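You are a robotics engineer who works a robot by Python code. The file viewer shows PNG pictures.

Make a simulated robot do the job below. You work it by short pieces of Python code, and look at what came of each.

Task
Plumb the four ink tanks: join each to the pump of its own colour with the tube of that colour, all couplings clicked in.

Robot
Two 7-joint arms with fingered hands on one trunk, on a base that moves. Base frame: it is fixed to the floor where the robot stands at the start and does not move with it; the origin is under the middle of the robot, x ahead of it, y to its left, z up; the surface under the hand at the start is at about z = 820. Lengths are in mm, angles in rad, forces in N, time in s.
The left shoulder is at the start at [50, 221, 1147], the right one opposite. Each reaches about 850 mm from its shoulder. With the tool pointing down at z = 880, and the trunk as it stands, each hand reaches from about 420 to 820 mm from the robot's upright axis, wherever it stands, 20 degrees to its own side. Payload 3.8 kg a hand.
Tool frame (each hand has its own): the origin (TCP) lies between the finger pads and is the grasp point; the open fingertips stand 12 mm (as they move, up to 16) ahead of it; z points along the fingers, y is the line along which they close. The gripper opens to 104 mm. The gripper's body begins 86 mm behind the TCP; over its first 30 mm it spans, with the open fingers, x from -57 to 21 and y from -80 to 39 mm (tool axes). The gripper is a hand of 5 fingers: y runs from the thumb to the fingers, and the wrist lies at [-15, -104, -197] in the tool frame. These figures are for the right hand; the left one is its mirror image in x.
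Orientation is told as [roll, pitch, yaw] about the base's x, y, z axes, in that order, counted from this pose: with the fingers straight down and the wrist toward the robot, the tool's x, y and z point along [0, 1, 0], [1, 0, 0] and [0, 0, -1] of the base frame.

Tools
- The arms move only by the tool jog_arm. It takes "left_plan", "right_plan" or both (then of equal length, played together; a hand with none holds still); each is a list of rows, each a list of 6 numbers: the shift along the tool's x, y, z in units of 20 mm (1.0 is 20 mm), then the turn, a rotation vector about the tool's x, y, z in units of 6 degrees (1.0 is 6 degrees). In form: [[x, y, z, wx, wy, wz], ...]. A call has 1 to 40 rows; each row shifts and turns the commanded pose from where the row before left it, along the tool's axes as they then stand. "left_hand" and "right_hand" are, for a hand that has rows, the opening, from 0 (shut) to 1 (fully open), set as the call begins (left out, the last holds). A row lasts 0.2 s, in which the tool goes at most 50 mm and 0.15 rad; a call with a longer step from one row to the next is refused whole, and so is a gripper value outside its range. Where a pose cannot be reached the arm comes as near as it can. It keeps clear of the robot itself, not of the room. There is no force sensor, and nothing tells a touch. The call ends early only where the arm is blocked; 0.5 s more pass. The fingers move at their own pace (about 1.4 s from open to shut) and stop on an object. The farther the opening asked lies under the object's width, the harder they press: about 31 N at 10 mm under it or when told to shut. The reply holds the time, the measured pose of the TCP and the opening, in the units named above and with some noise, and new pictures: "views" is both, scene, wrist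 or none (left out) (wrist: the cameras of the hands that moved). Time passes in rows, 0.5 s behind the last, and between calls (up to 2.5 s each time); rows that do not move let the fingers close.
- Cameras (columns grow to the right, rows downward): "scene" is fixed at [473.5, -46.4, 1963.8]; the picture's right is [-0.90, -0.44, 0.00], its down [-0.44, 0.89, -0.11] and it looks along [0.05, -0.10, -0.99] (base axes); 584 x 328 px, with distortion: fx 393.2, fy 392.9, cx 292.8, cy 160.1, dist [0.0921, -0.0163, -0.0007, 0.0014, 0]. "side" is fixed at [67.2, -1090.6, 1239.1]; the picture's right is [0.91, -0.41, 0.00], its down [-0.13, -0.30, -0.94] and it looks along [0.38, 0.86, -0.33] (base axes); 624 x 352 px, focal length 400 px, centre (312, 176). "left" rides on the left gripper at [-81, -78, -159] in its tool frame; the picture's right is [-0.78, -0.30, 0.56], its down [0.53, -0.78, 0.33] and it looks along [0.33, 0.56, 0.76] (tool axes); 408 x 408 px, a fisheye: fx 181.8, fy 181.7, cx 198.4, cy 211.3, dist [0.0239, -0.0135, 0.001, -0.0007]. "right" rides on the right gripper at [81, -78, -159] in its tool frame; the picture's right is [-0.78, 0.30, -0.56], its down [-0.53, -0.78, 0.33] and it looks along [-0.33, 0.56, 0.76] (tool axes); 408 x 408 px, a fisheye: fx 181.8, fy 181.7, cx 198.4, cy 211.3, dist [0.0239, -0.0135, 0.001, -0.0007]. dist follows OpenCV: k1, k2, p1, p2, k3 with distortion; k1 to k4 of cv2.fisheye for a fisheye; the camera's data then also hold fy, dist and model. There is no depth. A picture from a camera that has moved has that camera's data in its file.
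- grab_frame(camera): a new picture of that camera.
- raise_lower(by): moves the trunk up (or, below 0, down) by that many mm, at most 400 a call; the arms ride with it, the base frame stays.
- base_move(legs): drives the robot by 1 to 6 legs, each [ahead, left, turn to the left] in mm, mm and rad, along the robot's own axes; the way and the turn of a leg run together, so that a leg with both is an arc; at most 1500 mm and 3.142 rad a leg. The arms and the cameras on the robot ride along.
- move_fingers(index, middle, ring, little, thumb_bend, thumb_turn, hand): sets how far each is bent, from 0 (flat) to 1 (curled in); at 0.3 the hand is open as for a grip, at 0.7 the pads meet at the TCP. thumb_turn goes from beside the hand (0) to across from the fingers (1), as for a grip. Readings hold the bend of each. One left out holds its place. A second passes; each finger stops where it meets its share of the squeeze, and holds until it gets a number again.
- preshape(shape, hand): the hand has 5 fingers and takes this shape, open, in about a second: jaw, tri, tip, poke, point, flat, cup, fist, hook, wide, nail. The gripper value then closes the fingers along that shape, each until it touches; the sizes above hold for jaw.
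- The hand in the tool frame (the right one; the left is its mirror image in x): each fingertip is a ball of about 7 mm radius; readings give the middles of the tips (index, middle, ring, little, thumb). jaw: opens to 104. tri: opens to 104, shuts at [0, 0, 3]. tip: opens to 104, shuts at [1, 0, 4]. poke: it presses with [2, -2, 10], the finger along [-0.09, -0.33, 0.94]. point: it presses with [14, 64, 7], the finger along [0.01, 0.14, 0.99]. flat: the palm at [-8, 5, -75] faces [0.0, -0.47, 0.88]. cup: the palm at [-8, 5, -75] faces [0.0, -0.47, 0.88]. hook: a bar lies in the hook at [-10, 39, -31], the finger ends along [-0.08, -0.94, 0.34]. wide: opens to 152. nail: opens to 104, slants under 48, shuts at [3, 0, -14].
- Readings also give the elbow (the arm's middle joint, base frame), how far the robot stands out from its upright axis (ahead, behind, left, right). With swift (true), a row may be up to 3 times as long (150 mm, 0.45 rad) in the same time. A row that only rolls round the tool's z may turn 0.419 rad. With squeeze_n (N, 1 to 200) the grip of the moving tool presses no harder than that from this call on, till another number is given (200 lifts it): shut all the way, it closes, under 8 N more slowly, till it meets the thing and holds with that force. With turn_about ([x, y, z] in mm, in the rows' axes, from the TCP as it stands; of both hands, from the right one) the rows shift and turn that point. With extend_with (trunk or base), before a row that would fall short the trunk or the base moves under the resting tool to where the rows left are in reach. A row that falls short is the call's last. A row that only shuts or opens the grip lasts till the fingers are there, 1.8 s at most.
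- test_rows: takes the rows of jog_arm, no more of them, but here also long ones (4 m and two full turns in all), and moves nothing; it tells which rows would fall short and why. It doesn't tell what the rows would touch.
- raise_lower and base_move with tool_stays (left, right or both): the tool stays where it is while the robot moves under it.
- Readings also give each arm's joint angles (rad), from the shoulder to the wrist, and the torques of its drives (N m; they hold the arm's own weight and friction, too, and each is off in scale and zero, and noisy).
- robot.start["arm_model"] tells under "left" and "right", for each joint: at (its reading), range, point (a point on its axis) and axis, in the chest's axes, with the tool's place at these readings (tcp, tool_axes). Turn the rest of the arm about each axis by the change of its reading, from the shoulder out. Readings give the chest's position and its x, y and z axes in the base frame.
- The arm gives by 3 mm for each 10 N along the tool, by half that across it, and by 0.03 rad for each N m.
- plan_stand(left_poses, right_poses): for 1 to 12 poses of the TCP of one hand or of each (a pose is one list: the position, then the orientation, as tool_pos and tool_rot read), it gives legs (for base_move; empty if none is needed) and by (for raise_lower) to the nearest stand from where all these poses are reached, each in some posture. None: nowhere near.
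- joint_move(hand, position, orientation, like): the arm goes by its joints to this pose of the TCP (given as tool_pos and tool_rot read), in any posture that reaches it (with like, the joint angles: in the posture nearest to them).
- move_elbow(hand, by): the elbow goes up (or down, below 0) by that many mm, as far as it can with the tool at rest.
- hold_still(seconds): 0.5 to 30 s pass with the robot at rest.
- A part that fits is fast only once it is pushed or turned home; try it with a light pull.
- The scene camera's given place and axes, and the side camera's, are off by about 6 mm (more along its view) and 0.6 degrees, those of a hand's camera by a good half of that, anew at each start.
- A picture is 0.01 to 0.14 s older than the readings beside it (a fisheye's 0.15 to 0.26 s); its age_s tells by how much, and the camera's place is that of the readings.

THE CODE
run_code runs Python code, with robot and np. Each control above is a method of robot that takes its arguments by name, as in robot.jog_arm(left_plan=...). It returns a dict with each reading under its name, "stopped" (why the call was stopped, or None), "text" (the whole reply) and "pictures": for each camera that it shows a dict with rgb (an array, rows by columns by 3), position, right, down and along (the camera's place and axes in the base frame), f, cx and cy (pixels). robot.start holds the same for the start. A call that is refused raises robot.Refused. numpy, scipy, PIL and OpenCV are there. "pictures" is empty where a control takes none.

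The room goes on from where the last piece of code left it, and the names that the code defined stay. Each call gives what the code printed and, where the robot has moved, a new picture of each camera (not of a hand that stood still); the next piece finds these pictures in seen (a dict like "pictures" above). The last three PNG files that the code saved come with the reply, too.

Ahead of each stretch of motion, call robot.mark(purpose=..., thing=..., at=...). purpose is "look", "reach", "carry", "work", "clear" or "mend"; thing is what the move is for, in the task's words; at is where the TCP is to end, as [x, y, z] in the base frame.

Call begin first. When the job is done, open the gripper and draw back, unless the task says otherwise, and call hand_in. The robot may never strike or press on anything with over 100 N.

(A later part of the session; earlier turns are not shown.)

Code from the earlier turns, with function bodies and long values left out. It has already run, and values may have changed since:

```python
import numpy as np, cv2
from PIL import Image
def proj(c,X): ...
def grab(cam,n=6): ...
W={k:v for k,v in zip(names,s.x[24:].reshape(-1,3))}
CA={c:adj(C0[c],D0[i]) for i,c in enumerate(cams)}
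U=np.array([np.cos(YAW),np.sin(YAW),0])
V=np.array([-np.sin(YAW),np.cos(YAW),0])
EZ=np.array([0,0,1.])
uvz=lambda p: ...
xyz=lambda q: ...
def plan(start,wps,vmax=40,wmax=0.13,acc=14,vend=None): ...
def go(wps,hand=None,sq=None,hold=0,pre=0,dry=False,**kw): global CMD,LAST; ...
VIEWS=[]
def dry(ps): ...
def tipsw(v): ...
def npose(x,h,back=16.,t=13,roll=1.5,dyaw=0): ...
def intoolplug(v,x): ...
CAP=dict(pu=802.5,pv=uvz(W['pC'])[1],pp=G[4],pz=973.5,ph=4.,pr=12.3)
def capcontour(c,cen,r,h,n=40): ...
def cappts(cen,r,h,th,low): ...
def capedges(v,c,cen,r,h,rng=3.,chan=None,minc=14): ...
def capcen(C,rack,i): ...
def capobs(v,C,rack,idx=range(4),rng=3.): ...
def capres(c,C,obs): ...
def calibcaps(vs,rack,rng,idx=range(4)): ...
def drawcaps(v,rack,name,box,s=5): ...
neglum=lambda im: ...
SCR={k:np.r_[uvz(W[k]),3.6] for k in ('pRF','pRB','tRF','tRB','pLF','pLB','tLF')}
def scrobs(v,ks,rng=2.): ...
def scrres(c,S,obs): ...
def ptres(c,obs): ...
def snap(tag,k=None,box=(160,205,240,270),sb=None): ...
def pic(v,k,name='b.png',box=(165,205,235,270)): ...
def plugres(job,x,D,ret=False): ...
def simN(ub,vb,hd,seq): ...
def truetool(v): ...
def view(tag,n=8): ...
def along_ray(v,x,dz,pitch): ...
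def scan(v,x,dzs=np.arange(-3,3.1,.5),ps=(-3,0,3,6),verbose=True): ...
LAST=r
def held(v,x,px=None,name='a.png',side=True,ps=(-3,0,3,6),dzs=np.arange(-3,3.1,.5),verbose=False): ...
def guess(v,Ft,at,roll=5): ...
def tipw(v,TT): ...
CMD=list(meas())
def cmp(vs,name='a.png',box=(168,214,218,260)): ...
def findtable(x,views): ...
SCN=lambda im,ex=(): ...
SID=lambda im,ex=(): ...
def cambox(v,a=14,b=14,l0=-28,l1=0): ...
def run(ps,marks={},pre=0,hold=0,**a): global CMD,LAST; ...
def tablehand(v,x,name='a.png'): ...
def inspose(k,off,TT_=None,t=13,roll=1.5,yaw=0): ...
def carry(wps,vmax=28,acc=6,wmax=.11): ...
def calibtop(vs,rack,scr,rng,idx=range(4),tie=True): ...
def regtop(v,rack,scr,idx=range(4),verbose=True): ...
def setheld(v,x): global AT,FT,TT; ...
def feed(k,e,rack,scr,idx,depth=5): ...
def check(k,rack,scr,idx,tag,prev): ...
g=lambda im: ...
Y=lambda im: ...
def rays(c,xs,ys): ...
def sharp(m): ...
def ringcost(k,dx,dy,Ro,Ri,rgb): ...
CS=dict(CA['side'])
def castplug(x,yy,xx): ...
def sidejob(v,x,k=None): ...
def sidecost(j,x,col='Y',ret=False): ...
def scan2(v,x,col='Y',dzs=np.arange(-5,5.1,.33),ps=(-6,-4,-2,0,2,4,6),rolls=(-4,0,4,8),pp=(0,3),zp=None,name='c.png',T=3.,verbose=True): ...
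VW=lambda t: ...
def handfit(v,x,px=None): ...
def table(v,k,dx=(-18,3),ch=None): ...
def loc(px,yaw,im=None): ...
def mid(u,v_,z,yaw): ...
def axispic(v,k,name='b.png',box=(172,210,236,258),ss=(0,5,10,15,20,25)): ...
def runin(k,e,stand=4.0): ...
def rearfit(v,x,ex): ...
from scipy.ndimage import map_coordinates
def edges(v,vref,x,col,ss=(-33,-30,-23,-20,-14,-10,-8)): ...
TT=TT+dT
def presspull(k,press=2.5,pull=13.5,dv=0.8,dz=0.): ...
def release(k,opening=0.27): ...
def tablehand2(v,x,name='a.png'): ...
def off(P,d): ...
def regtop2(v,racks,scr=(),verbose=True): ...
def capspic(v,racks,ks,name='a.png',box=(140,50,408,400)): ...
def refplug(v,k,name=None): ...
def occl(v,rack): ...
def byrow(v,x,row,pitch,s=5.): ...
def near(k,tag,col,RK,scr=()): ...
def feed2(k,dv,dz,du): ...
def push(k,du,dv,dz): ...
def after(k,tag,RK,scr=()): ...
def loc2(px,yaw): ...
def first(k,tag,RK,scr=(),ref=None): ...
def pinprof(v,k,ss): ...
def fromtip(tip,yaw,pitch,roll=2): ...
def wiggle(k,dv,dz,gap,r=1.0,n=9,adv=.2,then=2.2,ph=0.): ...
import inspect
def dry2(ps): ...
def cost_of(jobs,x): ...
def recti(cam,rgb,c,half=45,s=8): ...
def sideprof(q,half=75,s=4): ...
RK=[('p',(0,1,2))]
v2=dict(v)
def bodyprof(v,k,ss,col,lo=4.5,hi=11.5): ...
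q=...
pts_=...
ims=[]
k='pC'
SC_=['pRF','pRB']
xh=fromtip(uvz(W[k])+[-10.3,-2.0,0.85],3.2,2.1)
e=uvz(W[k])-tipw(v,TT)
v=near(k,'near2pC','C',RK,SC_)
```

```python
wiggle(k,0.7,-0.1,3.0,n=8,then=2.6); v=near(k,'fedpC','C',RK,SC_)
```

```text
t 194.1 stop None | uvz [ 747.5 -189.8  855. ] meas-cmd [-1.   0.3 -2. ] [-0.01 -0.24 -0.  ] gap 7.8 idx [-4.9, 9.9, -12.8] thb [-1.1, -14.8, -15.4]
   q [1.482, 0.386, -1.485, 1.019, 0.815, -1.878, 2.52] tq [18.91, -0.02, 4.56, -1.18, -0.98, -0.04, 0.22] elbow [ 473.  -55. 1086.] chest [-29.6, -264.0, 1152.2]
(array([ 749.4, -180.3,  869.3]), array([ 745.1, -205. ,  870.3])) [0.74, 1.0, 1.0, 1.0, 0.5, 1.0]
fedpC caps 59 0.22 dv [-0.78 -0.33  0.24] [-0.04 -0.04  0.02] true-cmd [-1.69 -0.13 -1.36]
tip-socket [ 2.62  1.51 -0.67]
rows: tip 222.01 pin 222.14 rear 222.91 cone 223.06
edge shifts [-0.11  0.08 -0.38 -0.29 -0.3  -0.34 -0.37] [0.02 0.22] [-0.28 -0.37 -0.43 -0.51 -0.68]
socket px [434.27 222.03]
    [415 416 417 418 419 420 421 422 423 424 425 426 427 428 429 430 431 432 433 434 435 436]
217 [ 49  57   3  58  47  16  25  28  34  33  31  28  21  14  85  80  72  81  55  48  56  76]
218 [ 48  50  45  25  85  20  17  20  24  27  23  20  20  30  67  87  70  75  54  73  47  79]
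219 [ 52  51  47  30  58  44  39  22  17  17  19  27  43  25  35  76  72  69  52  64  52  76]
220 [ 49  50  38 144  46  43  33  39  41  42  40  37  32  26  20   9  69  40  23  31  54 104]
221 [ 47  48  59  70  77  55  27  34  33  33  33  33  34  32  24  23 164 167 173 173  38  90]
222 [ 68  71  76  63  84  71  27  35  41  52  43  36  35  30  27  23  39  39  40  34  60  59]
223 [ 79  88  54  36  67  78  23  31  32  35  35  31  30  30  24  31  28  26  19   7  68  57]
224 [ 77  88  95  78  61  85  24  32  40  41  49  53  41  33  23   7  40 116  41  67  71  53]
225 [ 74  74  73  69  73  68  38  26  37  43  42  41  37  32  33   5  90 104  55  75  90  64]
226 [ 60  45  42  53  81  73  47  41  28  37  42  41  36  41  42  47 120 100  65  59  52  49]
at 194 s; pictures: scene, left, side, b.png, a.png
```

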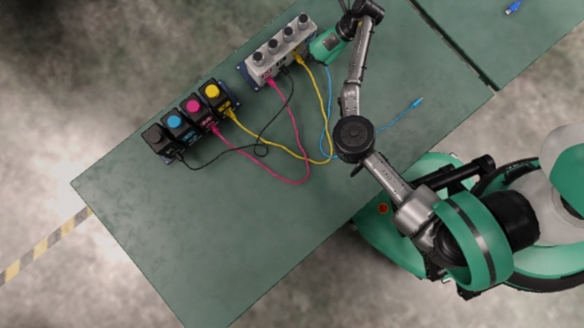

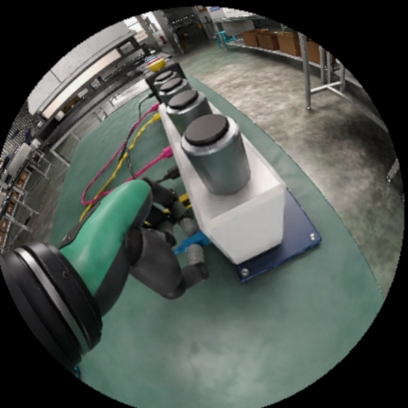

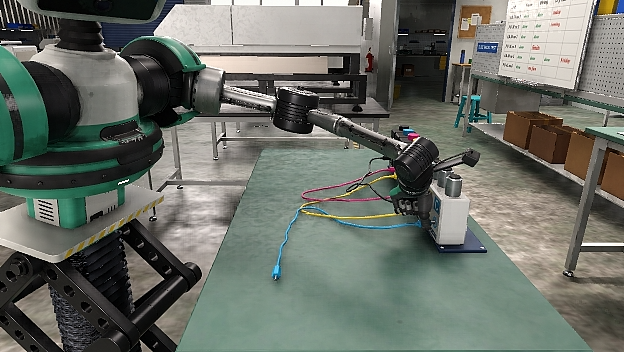

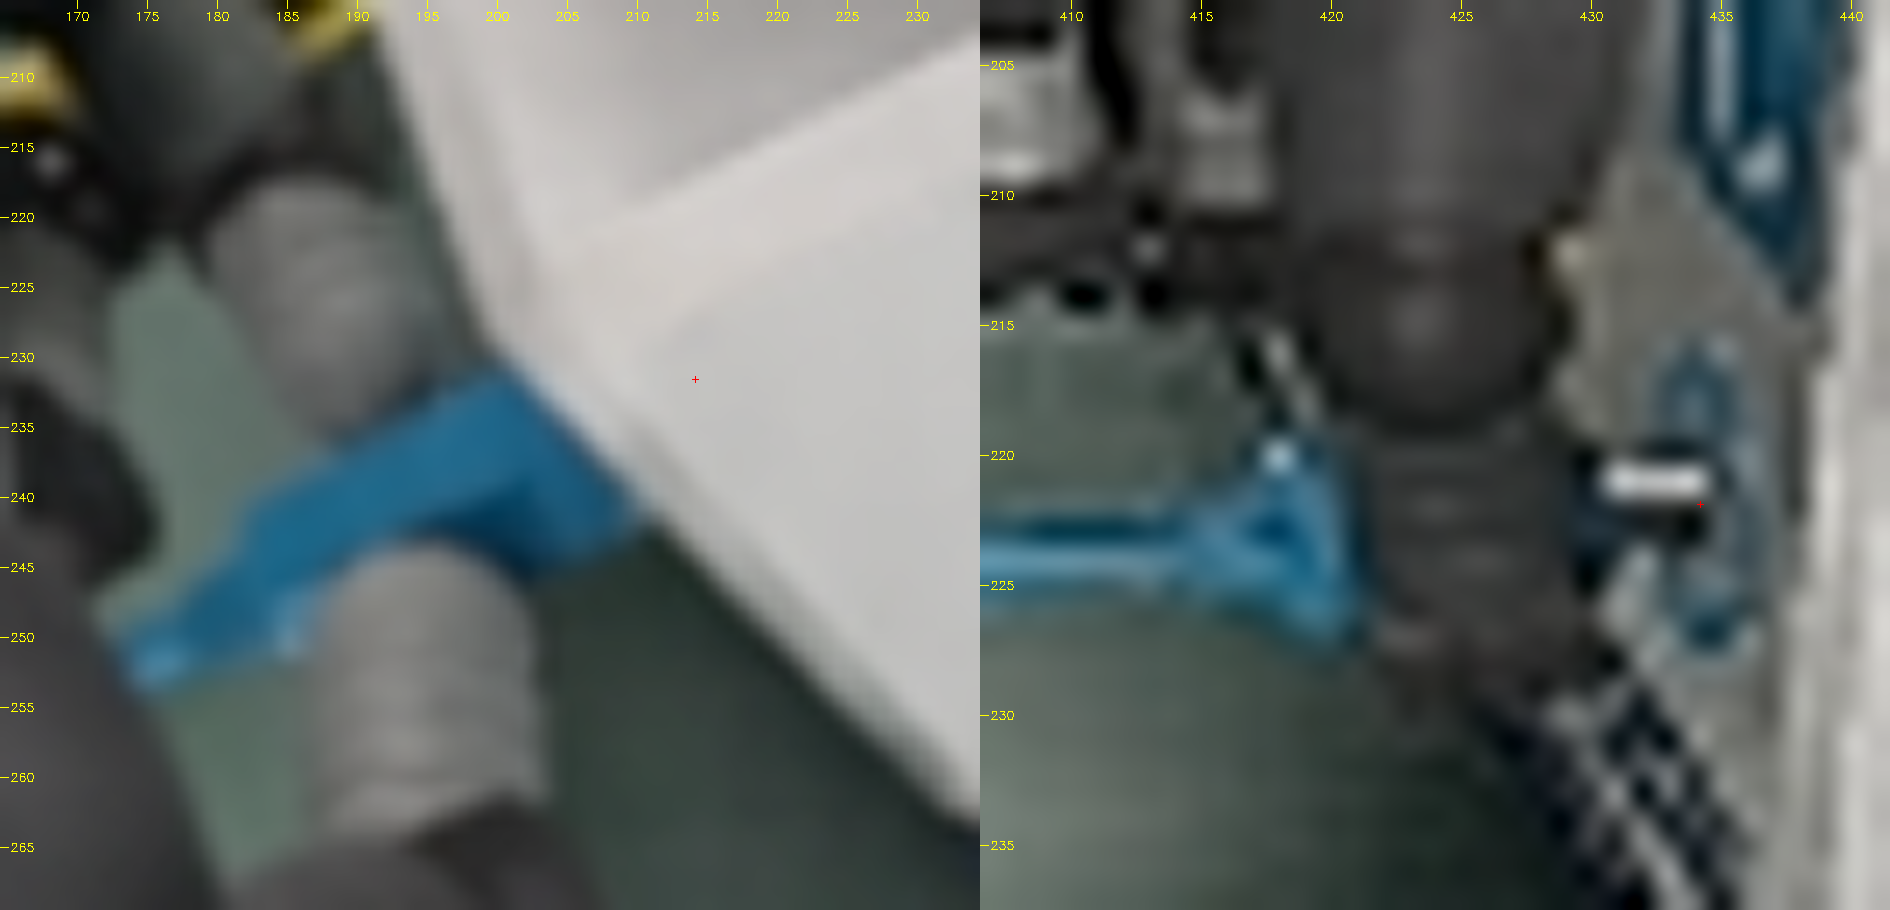

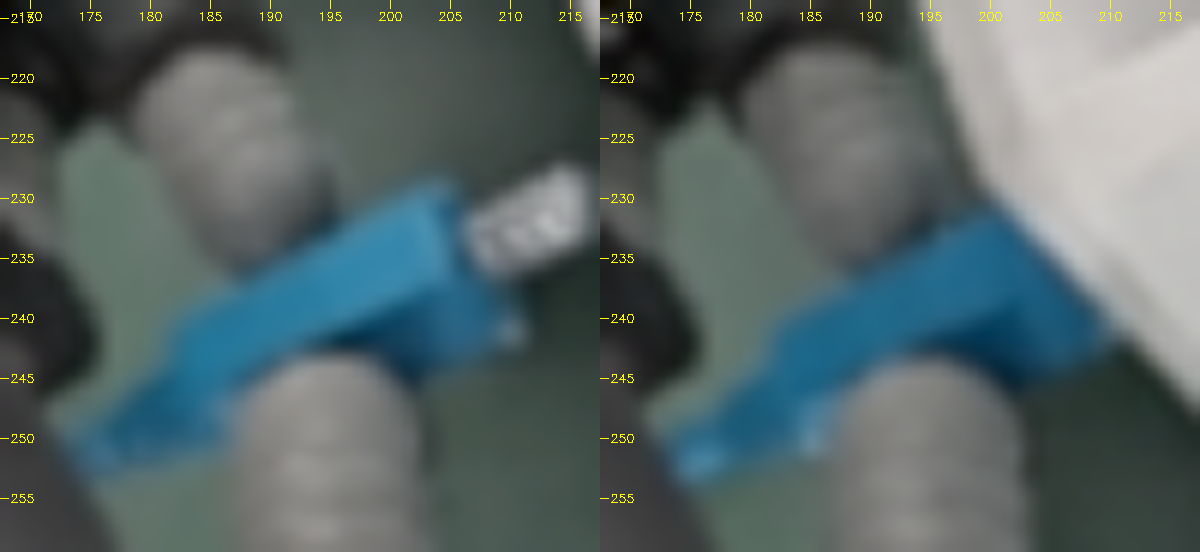

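```python
push(k,17,-.9,1.3); v=after(k,'inpC',RK,SC_)
def state(q,k):
    p,R=truetool(q); T_=q['tips']
    print('cmd',(uvz(q['cmd'][0])-uvz(W[k])).round(1),'true',(uvz(p)-uvz(W[k])).round(1),'idx',T_[0].round(1),'thb',T_[4].round(1),'| idx u %.1f thb u %.1f'%(uvz(p+R@T_[0])[0]-770.7,uvz(p+R@T_[4])[0]-770.7))
state(VW('fedpC'),k); state(v,k)
```

```text
t 196.5 stop None | uvz [ 758.6 -190.8  858.1] meas-cmd [-6.9  0.3 -0.2] [ 0.1  -0.01  0.12] gap 7.2 idx [-2.2, 9.3, -13.2] thb [-0.3, -13.3, -14.8]
   q [1.492, 0.337, -1.484, 0.909, 0.806, -1.845, 2.47] tq [21.16, 0.56, 5.17, -2.26, -2.8, 2.66, 0.66] elbow [ 468.  -70. 1083.] chest [-30.7, -263.9, 1150.6]
(array([ 757.6, -181.6,  872.5]), array([ 755.4, -204.2,  873. ])) [0.74, 1.0, 1.0, 1.0, 0.5, 1.0]
inpC caps 57 0.32 dv [-0.4  -0.38 -0.31] [-0.07 -0.01 -0.  ] true-cmd [-7.38  0.02  0.15]
tip-socket (no slip) [13.96  0.79  2.06] flush rear col 422.16
socket px [434.27 222.03]
    [415 416 417 418 419 420 421 422 423 424 425 426 427 428 429 430 431 432 433 434 435 436]
217 [ 54  46  53   7  36  41 139   0  77  61  28  18  20  24  26  23  22  22  44  61  66  66]
218 [ 51  43  38  36   9  42  53  91 107  78  31  35  30  26  23  27  51  48  47  59  54  69]
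219 [ 57  50  40  41  25  20  28  88  93 125  54  30  43  44  55  46  43  42  51  50  69  69]
220 [ 55  53  44  36  49  72  79  93  49  82  53  24  39  41  43  43  43  51  56  52  29  79]
221 [ 43  49  54  47  88  89  83  62  52  73  50  24  40  48  52  54  47  49  55  65  20  81]
222 [ 58  60  61  55  71  62  59  57  44  74  55  22  36  42  44  45  46  46  52  70  25  49]
223 [ 98  98  74  94  76  67  68  56  45  67  70  12  39  53  64  66  54  52  55  51  22  53]
224 [ 37  37  38  34  29  42  39  45  84  74  78  77  26  46  47  47  47  47  48  37 101  68]
225 [ 53  50  46  41  38  34  28  30  96  75  79  23  49  40  47  49  48  45  46  39  69  67]
226 [ 51  46  42  41  38  33  29  27  33  21  43  26  62  54  40  41  39  32  40  27  58  43]
cmd [-22.2   3.4 -11.5] true [-23.9   3.2 -12.8] idx [ -4.9   9.9 -12.8] thb [ -1.1 -14.8 -15.4] | idx u -22.1 thb u -26.4
cmd [ -5.2   2.5 -10.2] true [-12.6   2.5 -10. ] idx [ -2.2   9.3 -13.2] thb [ -0.3 -13.3 -14.8] | idx u -13.4 thb u -15.6
at 197 s; pictures: scene, left, side, b.png
```

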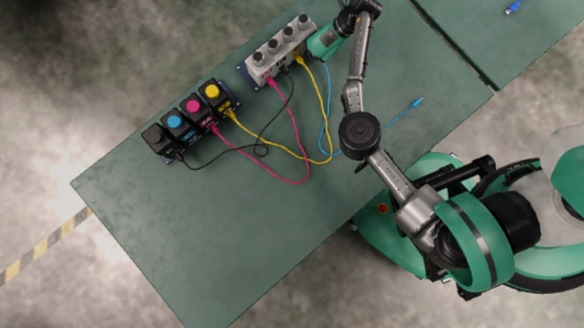

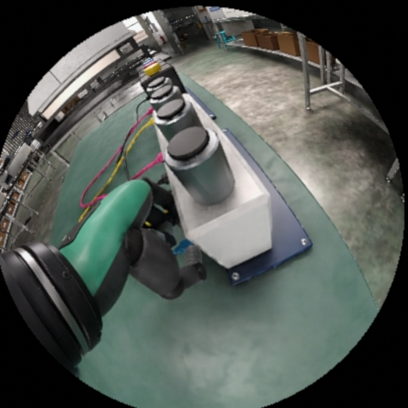

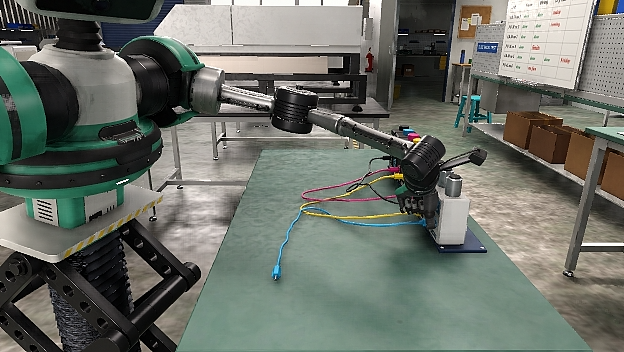

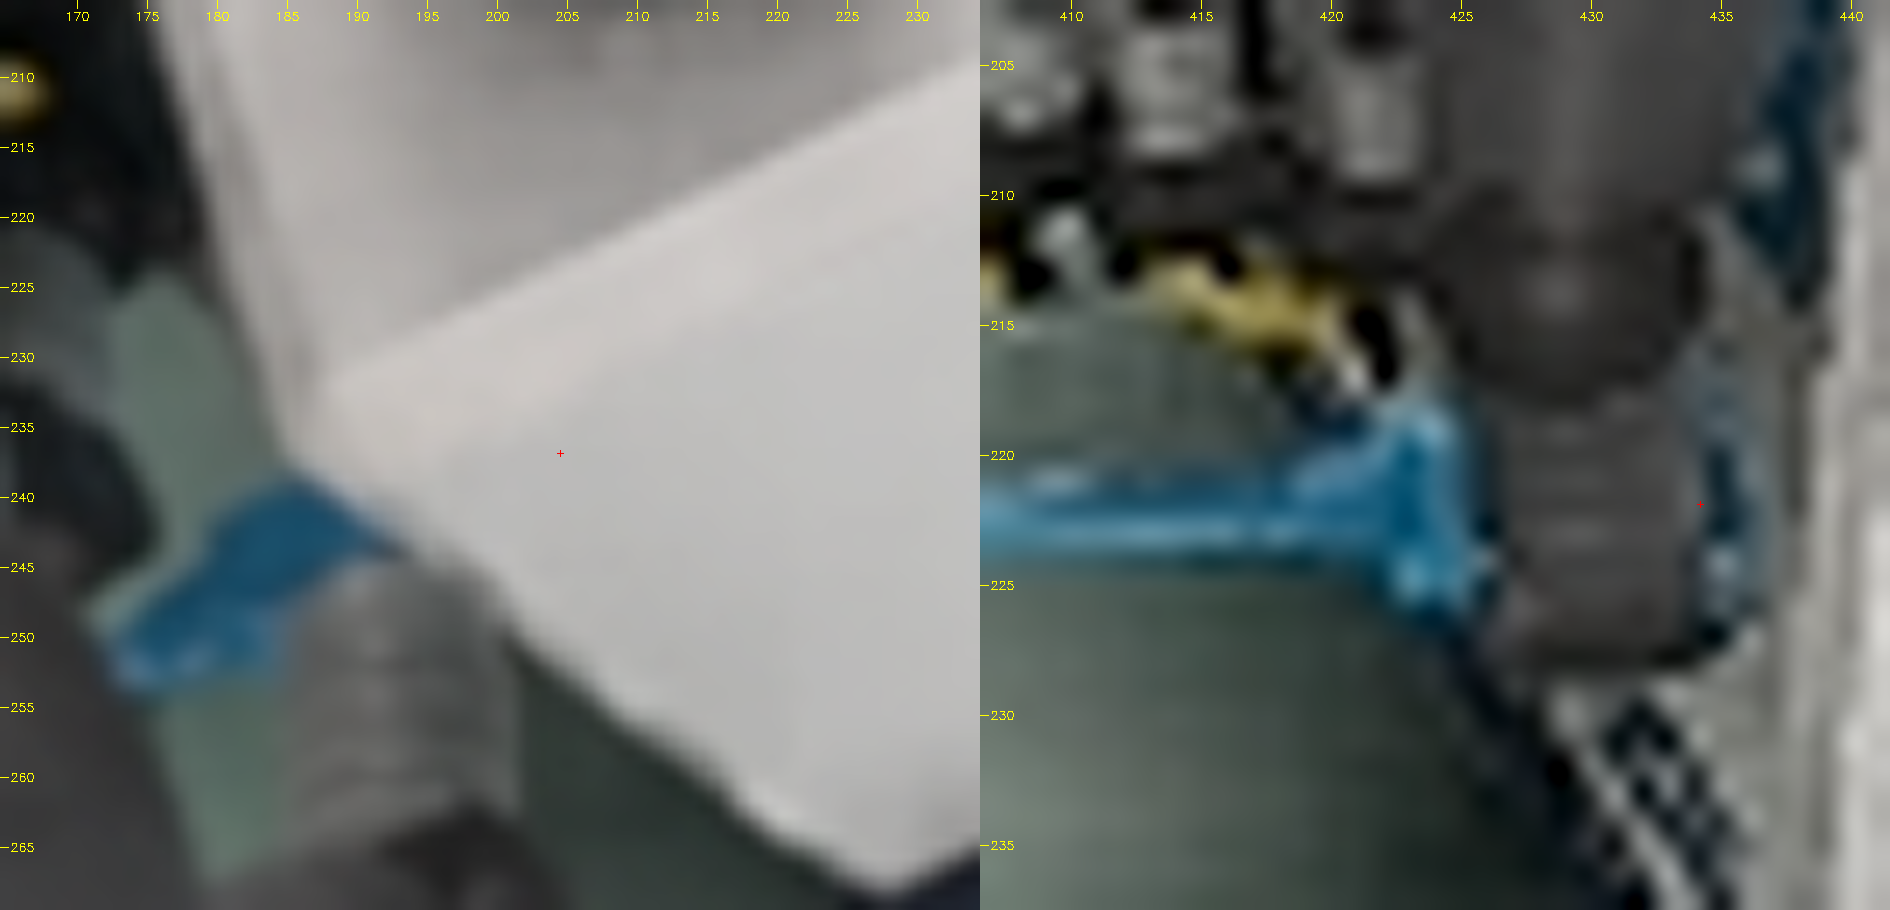

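```python
presspull(k,press=0,pull=14,dv=.6); v=after(k,'pullpC',RK,SC_); state(v,k)
```

```text
t 197.8 stop None | uvz [ 753.3 -190.7  857.4] meas-cmd [ 1.8 -0.3 -0.9] [-0.13 -0.46 -0.07] gap 6.3 idx [-4.6, 9.0, -13.8] thb [-3.0, -13.7, -13.9]
   q [1.485, 0.368, -1.475, 0.981, 0.801, -1.868, 2.499] tq [14.07, -1.23, 3.36, 0.38, 0.92, -1.62, -0.03] elbow [ 472.  -59. 1084.] chest [-27.1, -264.7, 1151.0]
(array([ 755.1, -181.6,  872.1]), array([ 753.5, -204.3,  871.2])) [0.75, 1.0, 1.0, 1.0, 0.5, 1.0]
pullpC caps 56 0.26 dv [ 0.87 -0.83  0.26] [-0.07 -0.04 -0.01] true-cmd [ 3.28 -0.78 -0.83]
tip-socket (no slip) [10.56  0.57  1.21] flush rear col 422.16
socket px [434.27 222.03]
    [415 416 417 418 419 420 421 422 423 424 425 426 427 428 429 430 431 432 433 434 435 436]
217 [ 53  48  52  10  50  28   0  88  70  26  21  27  30  31  31  26  21  32  53  61  58  65]
218 [ 51  43  37  36  10  66 107 102  45  49  32  24  23  28  23  25  37  51  36  65  56  63]
219 [ 58  51  39  44  27  16  35 120  91  88  33  46  47  48  43  53  44  36  43  59  74  58]
220 [ 50  52  41  38  34  10  20  59  84  92  28  43  44  48  46  44  45  44  52  11  66  76]
221 [ 50  56  53  33  76  77  91  63  67  84  31  43  53  54  59  62  58  51  51  24  45  78]
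222 [ 23  23  19  45 109  86  80  69  57  82  44  41  51  52  53  54  53  53  53  33  52  45]
223 [ 86  99 109  99  89  80  86  80  51  81  52  40  51  52  51  54  59  56  54  53  26  47]
224 [ 63  60  50  63  88  88  98  86  58  68  92  36  56  53  58  57  54  57  53  39  89  66]
225 [ 51  44  37  37  30  23  37  43  67  51  56   9  53  48  54  55  54  53  53  42  89  72]
226 [ 45  44  40  37  34  28  22  22  67  52  51  41  56  49  44  43  39  42  40  32  52  75]
cmd [-19.2   3.1 -10.2] true [-15.9   2.3 -11. ] idx [ -4.6   9.  -13.8] thb [ -3.  -13.7 -13.9] | idx u -14.6 thb u -16.2
at 198 s; pictures: scene, right, left, side, b.png
```

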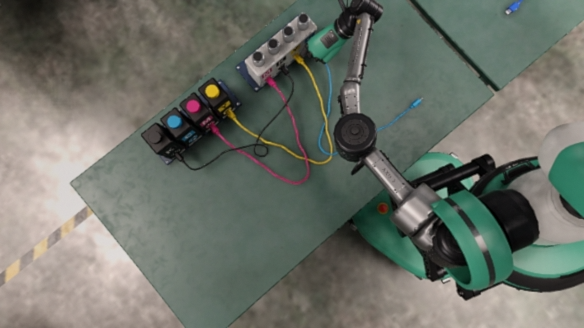

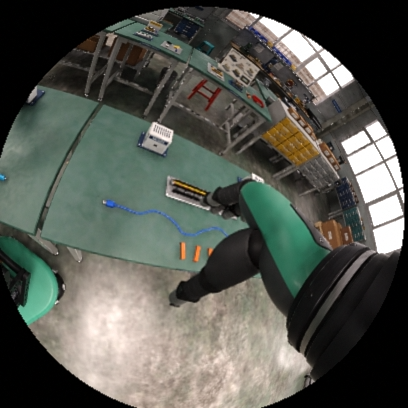

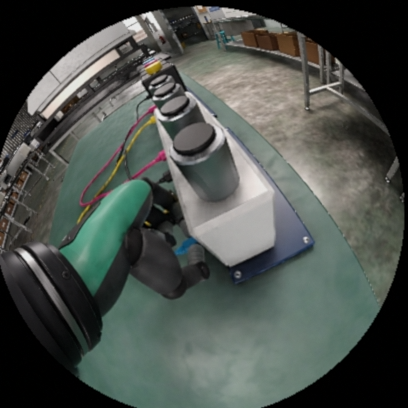

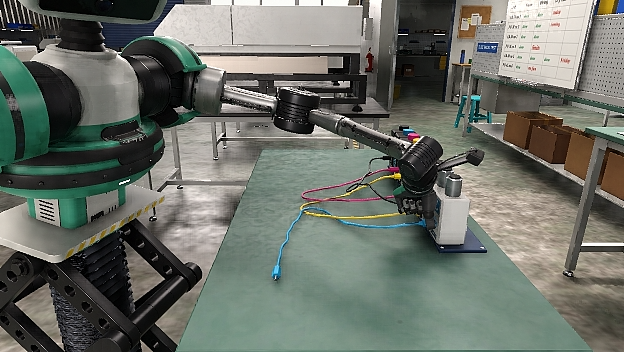

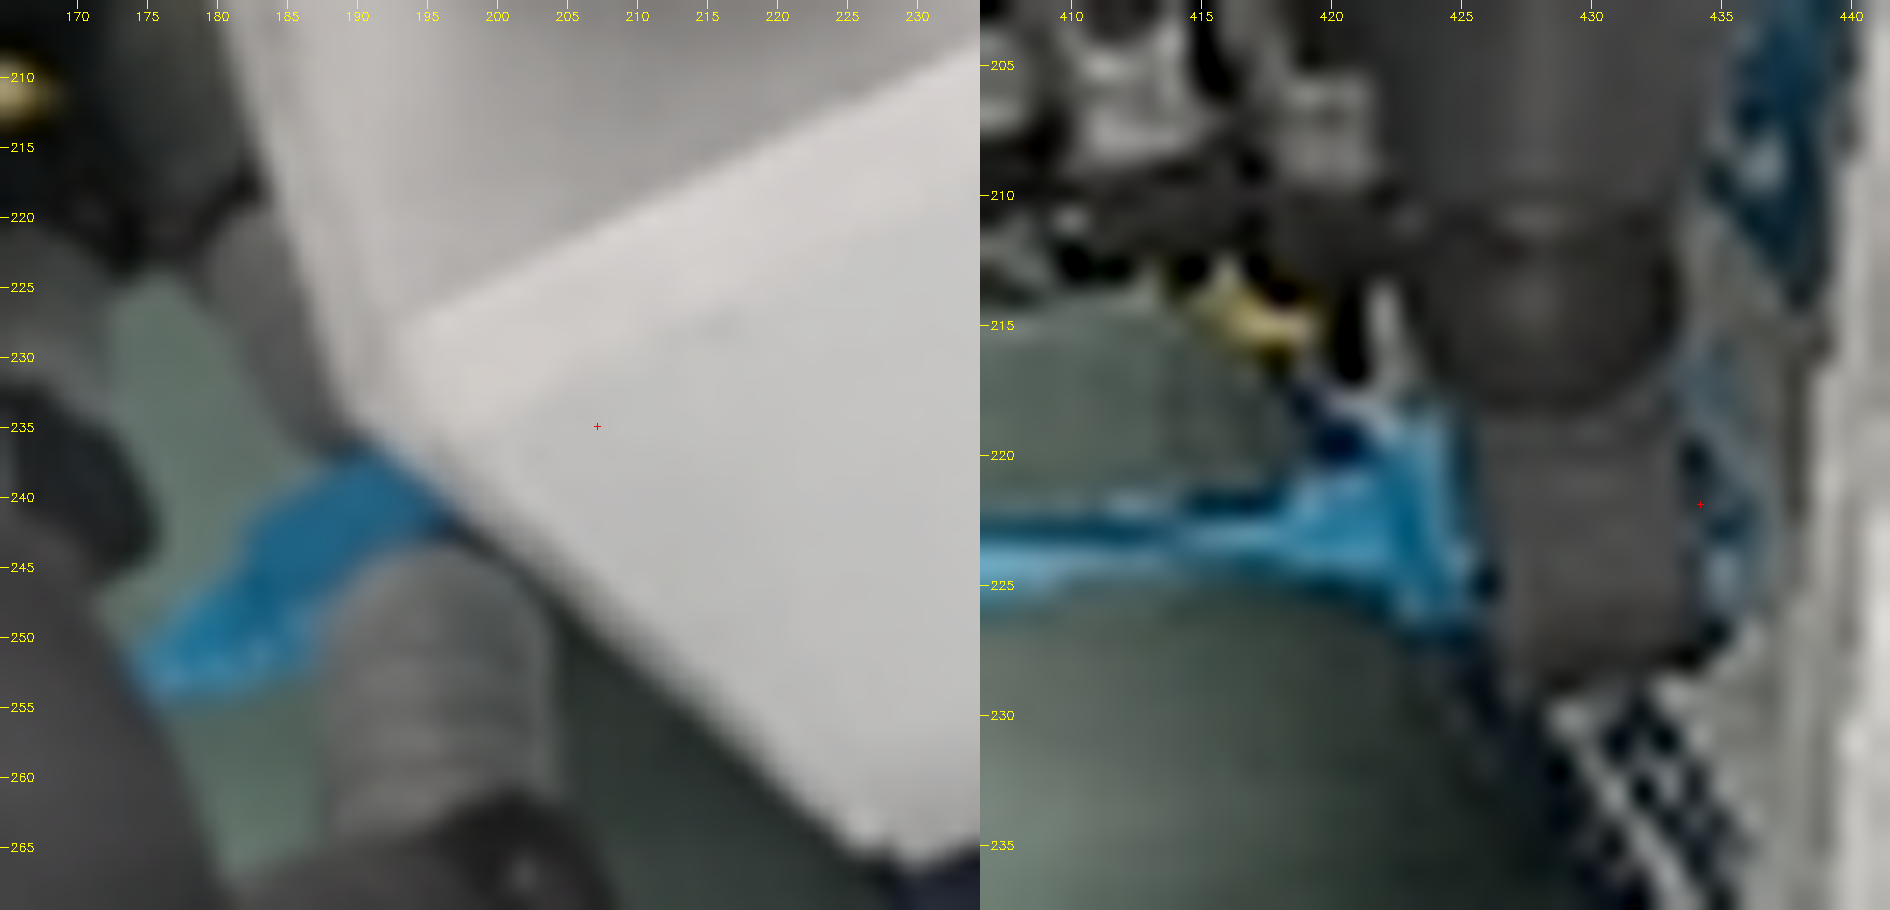

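```python
release(k,0.22)
sc=grab('scene',8); sd=grab('side',4)
def rectloc(c):
    ims=[]
    for cam,rgb in ((CA['scene'],sc['rgb']),(CS,sd['rgb'])):
        I,uu,vv=recti(cam,rgb,c,half=35,s=8)
        m_=np.clip(I[...,2]-I[...,0]-15,0,None); vs_=c[1]-vv[0]; us_=c[0]-uu[:,0]; o_=[]
        for vq in np.arange(c[1]-15,c[1]+30,5):
            jx=np.argmin(abs(vs_-vq)); wgt=m_[:,jx]*(abs(us_-c[0])<18); o_.append((round(float(vq),1),round(float((wgt*us_).sum()/max(wgt.sum(),1)),2),int(wgt.sum()/8)))
        print(o_); I=np.clip(I,0,255).astype(np.uint8).copy()
        for d_ in range(-30,31,10): cv2.line(I,(int((35+d_)*8),540),(int((35+d_)*8),560),(255,0,0),1); cv2.putText(I,'%d'%(c[1]-d_),(int((35+d_)*8)-15,535),0,.4,(255,0,0))
        ims.append(I)
    Image.fromarray(np.hstack(ims)).save('a.png')
rectloc(np.array([441.,-332.]))
I=sd['rgb'][140:300,250:470]; Image.fromarray(cv2.resize(I,None,fx=6,fy=6,interpolation=cv2.INTER_CUBIC)).save('b.png')
I=sc['rgb'][30:200,190:440]; Image.fromarray(cv2.resize(I,None,fx=6,fy=6,interpolation=cv2.INTER_CUBIC)).save('c.png')
```

```text
t 200.2 stop None | uvz [ 739.6 -190.6  883.3] meas-cmd [ 0.1 -0.1 -1. ] [-0.01 -0.18  0.11] gap 23.1 idx [-2.2, 19.1, -13.9] thb [-3.5, -19.3, -15.8]
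   q [1.518, 0.421, -1.475, 1.101, 0.84, -1.943, 2.532] tq [17.79, -0.56, 4.67, -1.32, -0.54, -0.57, 0.2] elbow [ 475.  -44. 1096.] chest [-27.2, -264.1, 1151.1]
[(-347.0, 0.0, 0), (-342.0, 441.2, 260), (-337.0, 441.23, 1036), (-332.0, 441.35, 1373), (-327.0, 441.47, 1411), (-322.0, 441.39, 1443), (-317.0, 441.51, 1348), (-312.0, 441.94, 949), (-307.0, 442.33, 583)]
[(-347.0, 446.1, 56), (-342.0, 443.47, 366), (-337.0, 442.18, 1025), (-332.0, 441.96, 1745), (-327.0, 442.09, 2170), (-322.0, 442.23, 2094), (-317.0, 442.25, 1963), (-312.0, 441.99, 1801), (-307.0, 441.77, 1421)]
at 200 s; pictures: scene, left, side, a.png, b.png, c.png
```

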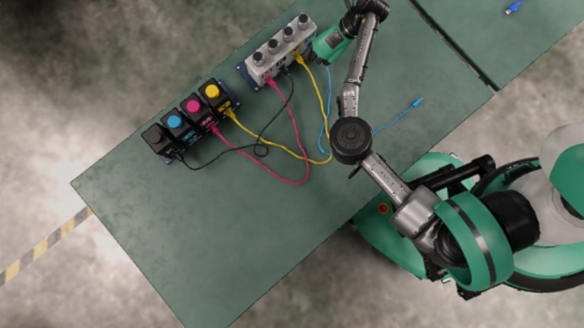

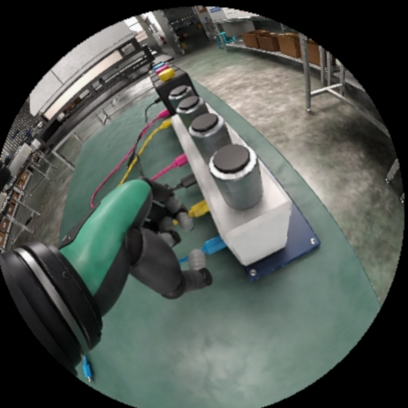

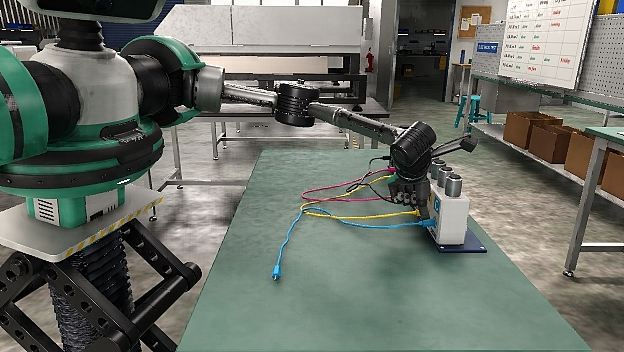

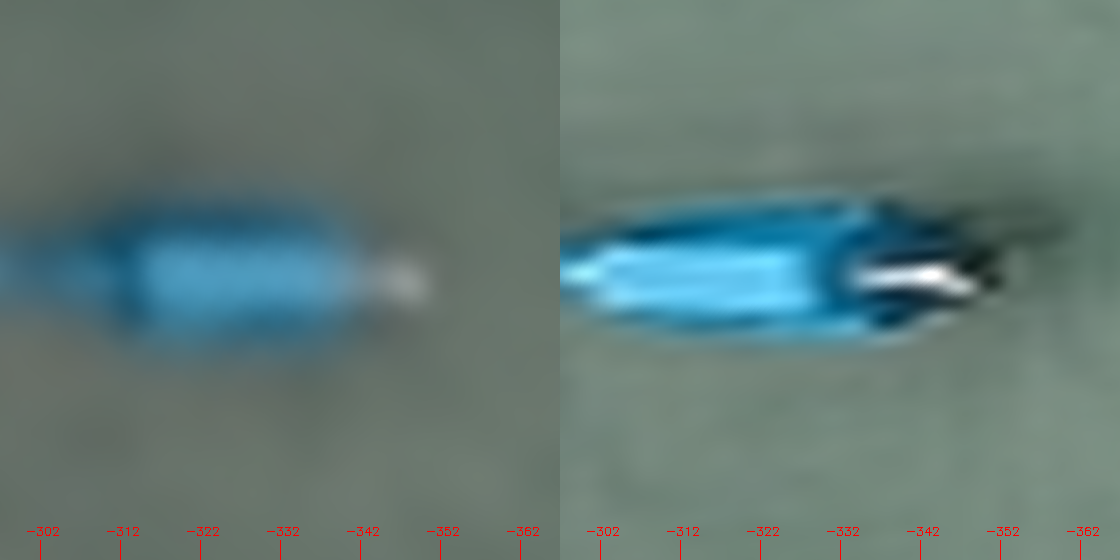

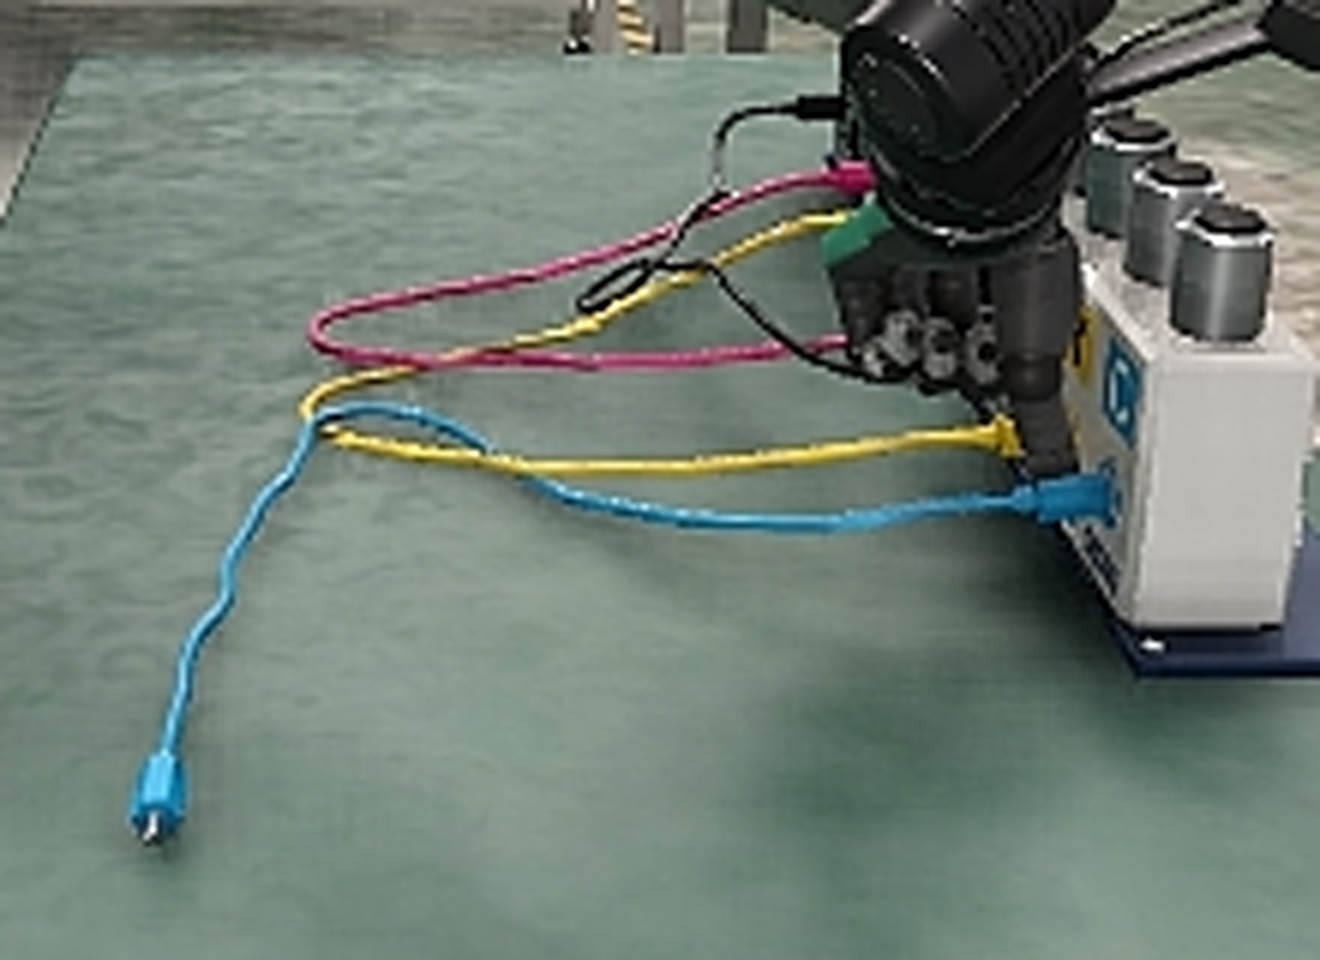

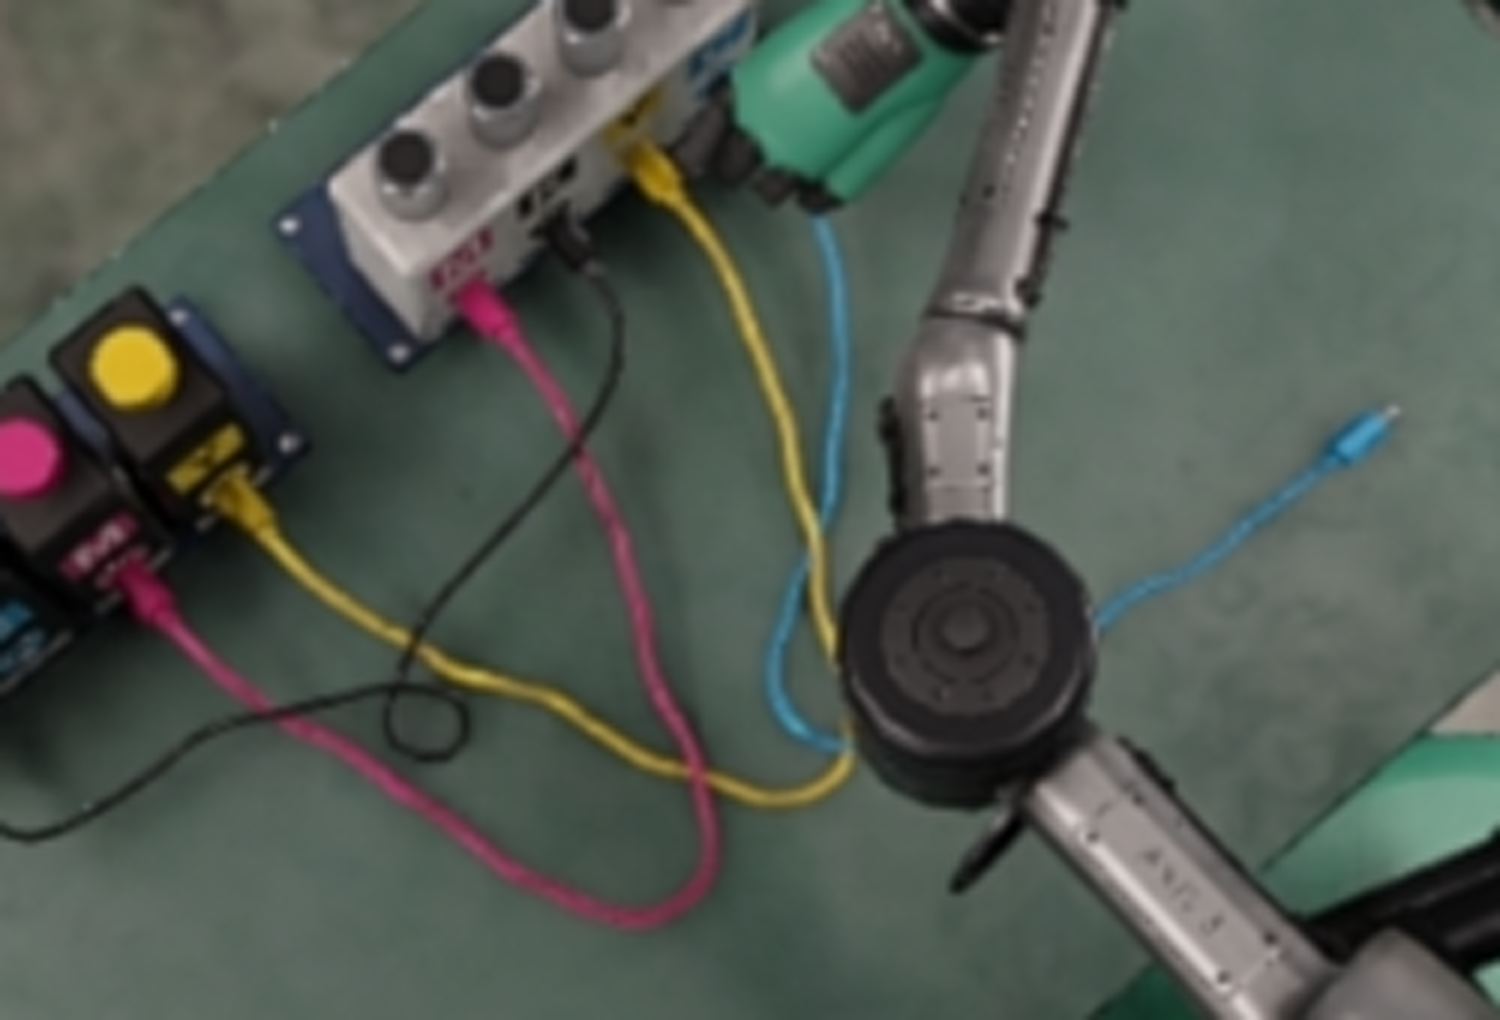

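```python
xCb=np.array([441.4,-340.3,827.5,-91.3,0,0]); x=xCb
wp=[mid(665,-222,905,-22),mid(540,-285,898,-66)]+[off(npose(x,h,back=17.3),[-0.8,0.3,0]) for h in (40,16,1.7)]
ps=plan(CMD,wp,vmax=40,acc=11,vend=(5,6)); print(len(ps),dry(ps[1:]))
G_=wp[-1]
for name_,mids in (('A',[(452,-300,880,-88),(485,-170,955,-80),(525,0,990,-62),(560,160,990,-35),(625,228,940,-10)]),
                   ('B',[(462,-300,880,-86),(520,-170,955,-74),(565,0,990,-55),(590,160,990,-30),(640,228,940,-8)]),
                   ('C',[(470,-300,880,-84),(550,-170,955,-68),(600,0,990,-48),(615,160,990,-25),(655,228,935,-7)])):
    wc=[(G_[0]+16*EZ,G_[1])]+[mid(*m_) for m_ in mids]+[inspose('tC',[-45,0,2]),inspose('tC',[-15,-1,0])]
    ps2=plan(G_,wc,vmax=34,acc=6,wmax=.11)
    sub=ps[3::3]+[ps[-1]]+ps2[2::2]+[ps2[-1]]
    print(name_,len(ps2),len(sub),dry(sub))
print(robot.start['arm_model']['left'] if False else '')
```

```text
19 ok
A 32 23 row 10, 11, 12, 13, 14, 15, 16, 17, 18, 19, 20 (row 10: joint 4  ; short by 18.0 mm and 0.017 rad; another posture of the arm reaches the last pose; w
B 31 23 row 11, 12, 13, 14, 15, 16, 17, 18 (row 11: joint 4  ; short by 46.0 mm and 0.052 rad; another posture of the arm reaches the last pose; with extend_w
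C 31 23 ok
at 200 s; pictures: scene, side
```

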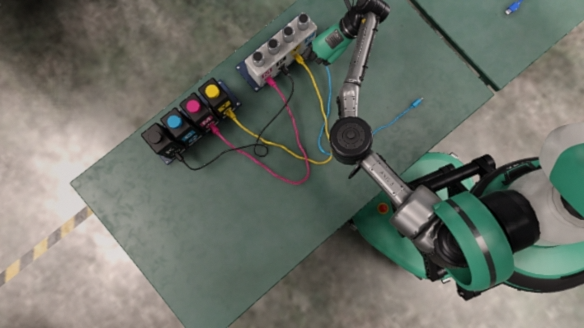

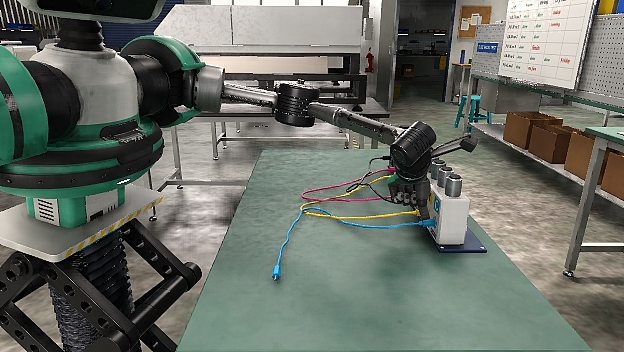

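```python
for name_,mids in (('D',[(462,-300,880,-84),(505,-190,975,-60),(530,-40,1035,-35),(550,120,1020,-18),(620,220,945,-6)]),
                   ('E',[(465,-302,880,-82),(520,-195,975,-52),(550,-45,1040,-25),(570,115,1025,-10),(630,220,945,-3)]),
                   ('F',[(468,-302,880,-82),(535,-195,975,-52),(572,-45,1045,-25),(590,115,1030,-10),(640,220,945,-3)]),
                   ('G',[(470,-302,880,-82),(545,-195,980,-55),(590,-45,1055,-30),(605,115,1035,-14),(650,220,945,-4)])):
    wc=[(G_[0]+16*EZ,G_[1])]+[mid(*m_) for m_ in mids]+[inspose('tC',[-45,0,2]),inspose('tC',[-15,-1,0])]
    ps2=plan(G_,wc,vmax=34,acc=6,wmax=.11)
    sub=ps[3::3]+[ps[-1]]+ps2[2::2]+[ps2[-1]]
    print(name_,len(ps2),len(sub),dry(sub))
print(uvz(np.array(LAST['chest position'])))
```

```text
D 32 23 row 11, 12, 13, 14, 15, 16, 17 (row 11: joint 4  ; short by 12.0 mm and 0.035 rad; another posture of the arm reaches the last pose; with extend_with 
E 32 23 row 16, 17, 18, 19 (row 16: joint 1, 3, 6  ; short by 43.0 mm and 0.07 rad; another posture of the arm reaches the last pose; with extend_with the rob
F 32 23 ok
G 32 23 ok
[  81.8   -252.582 1151.1  ]
at 200 s; pictures: scene, side
```

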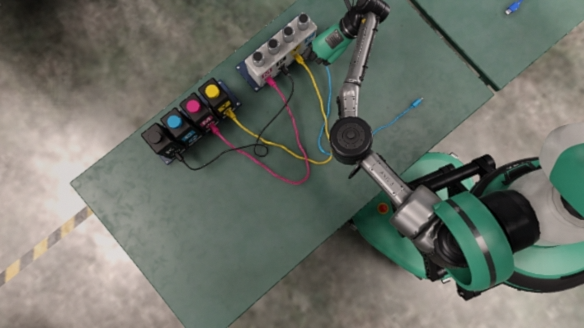

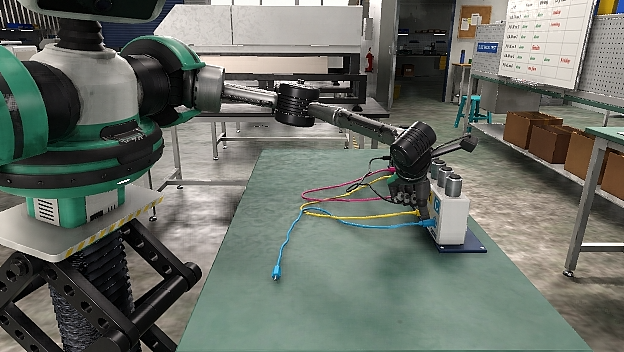

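```python
robot.mark(purpose='reach',thing='cyan tube coupling',at=wp[-1][0].tolist())
go(wp,vmax=40,acc=11,vend=(5,6),hold=1,hand=0.27)
v=snap('downC2'); xt=tablehand2(v,xCb); cmp([VW('downM1'),v],'b.png',box=(155,205,225,275))
```

```text
t 204.3 stop None | uvz [ 442.2 -324.1  814.8] meas-cmd [ 0.  -0.4  0.1] [-0.12  0.07 -0.09] gap 27.8 idx [-2.2, 20.5, -14.4] thb [-3.1, -22.0, -14.8]
   q [1.415, 0.703, -1.855, 2.353, 0.37, -1.541, 2.149] tq [10.26, 0.53, 5.31, 1.29, -0.64, -0.23, 0.22] elbow [ 451.   40. 1067.] chest [-28.0, -264.9, 1150.3]
(array([ 462.4, -323.4,  829.5]), array([ 419.9, -323.2,  828.9])) [0.71, 0.93, 0.95, 0.96, 0.5, 1.0]
plug [ 441.7 -339.1  827.5  -87.1    0.     0. ] in tool [array([-17.62,   0.12,  -9.33]), array([-0.97,  0.07,  0.23])]
at 204 s; pictures: scene, left, side, a.png, b.png
```

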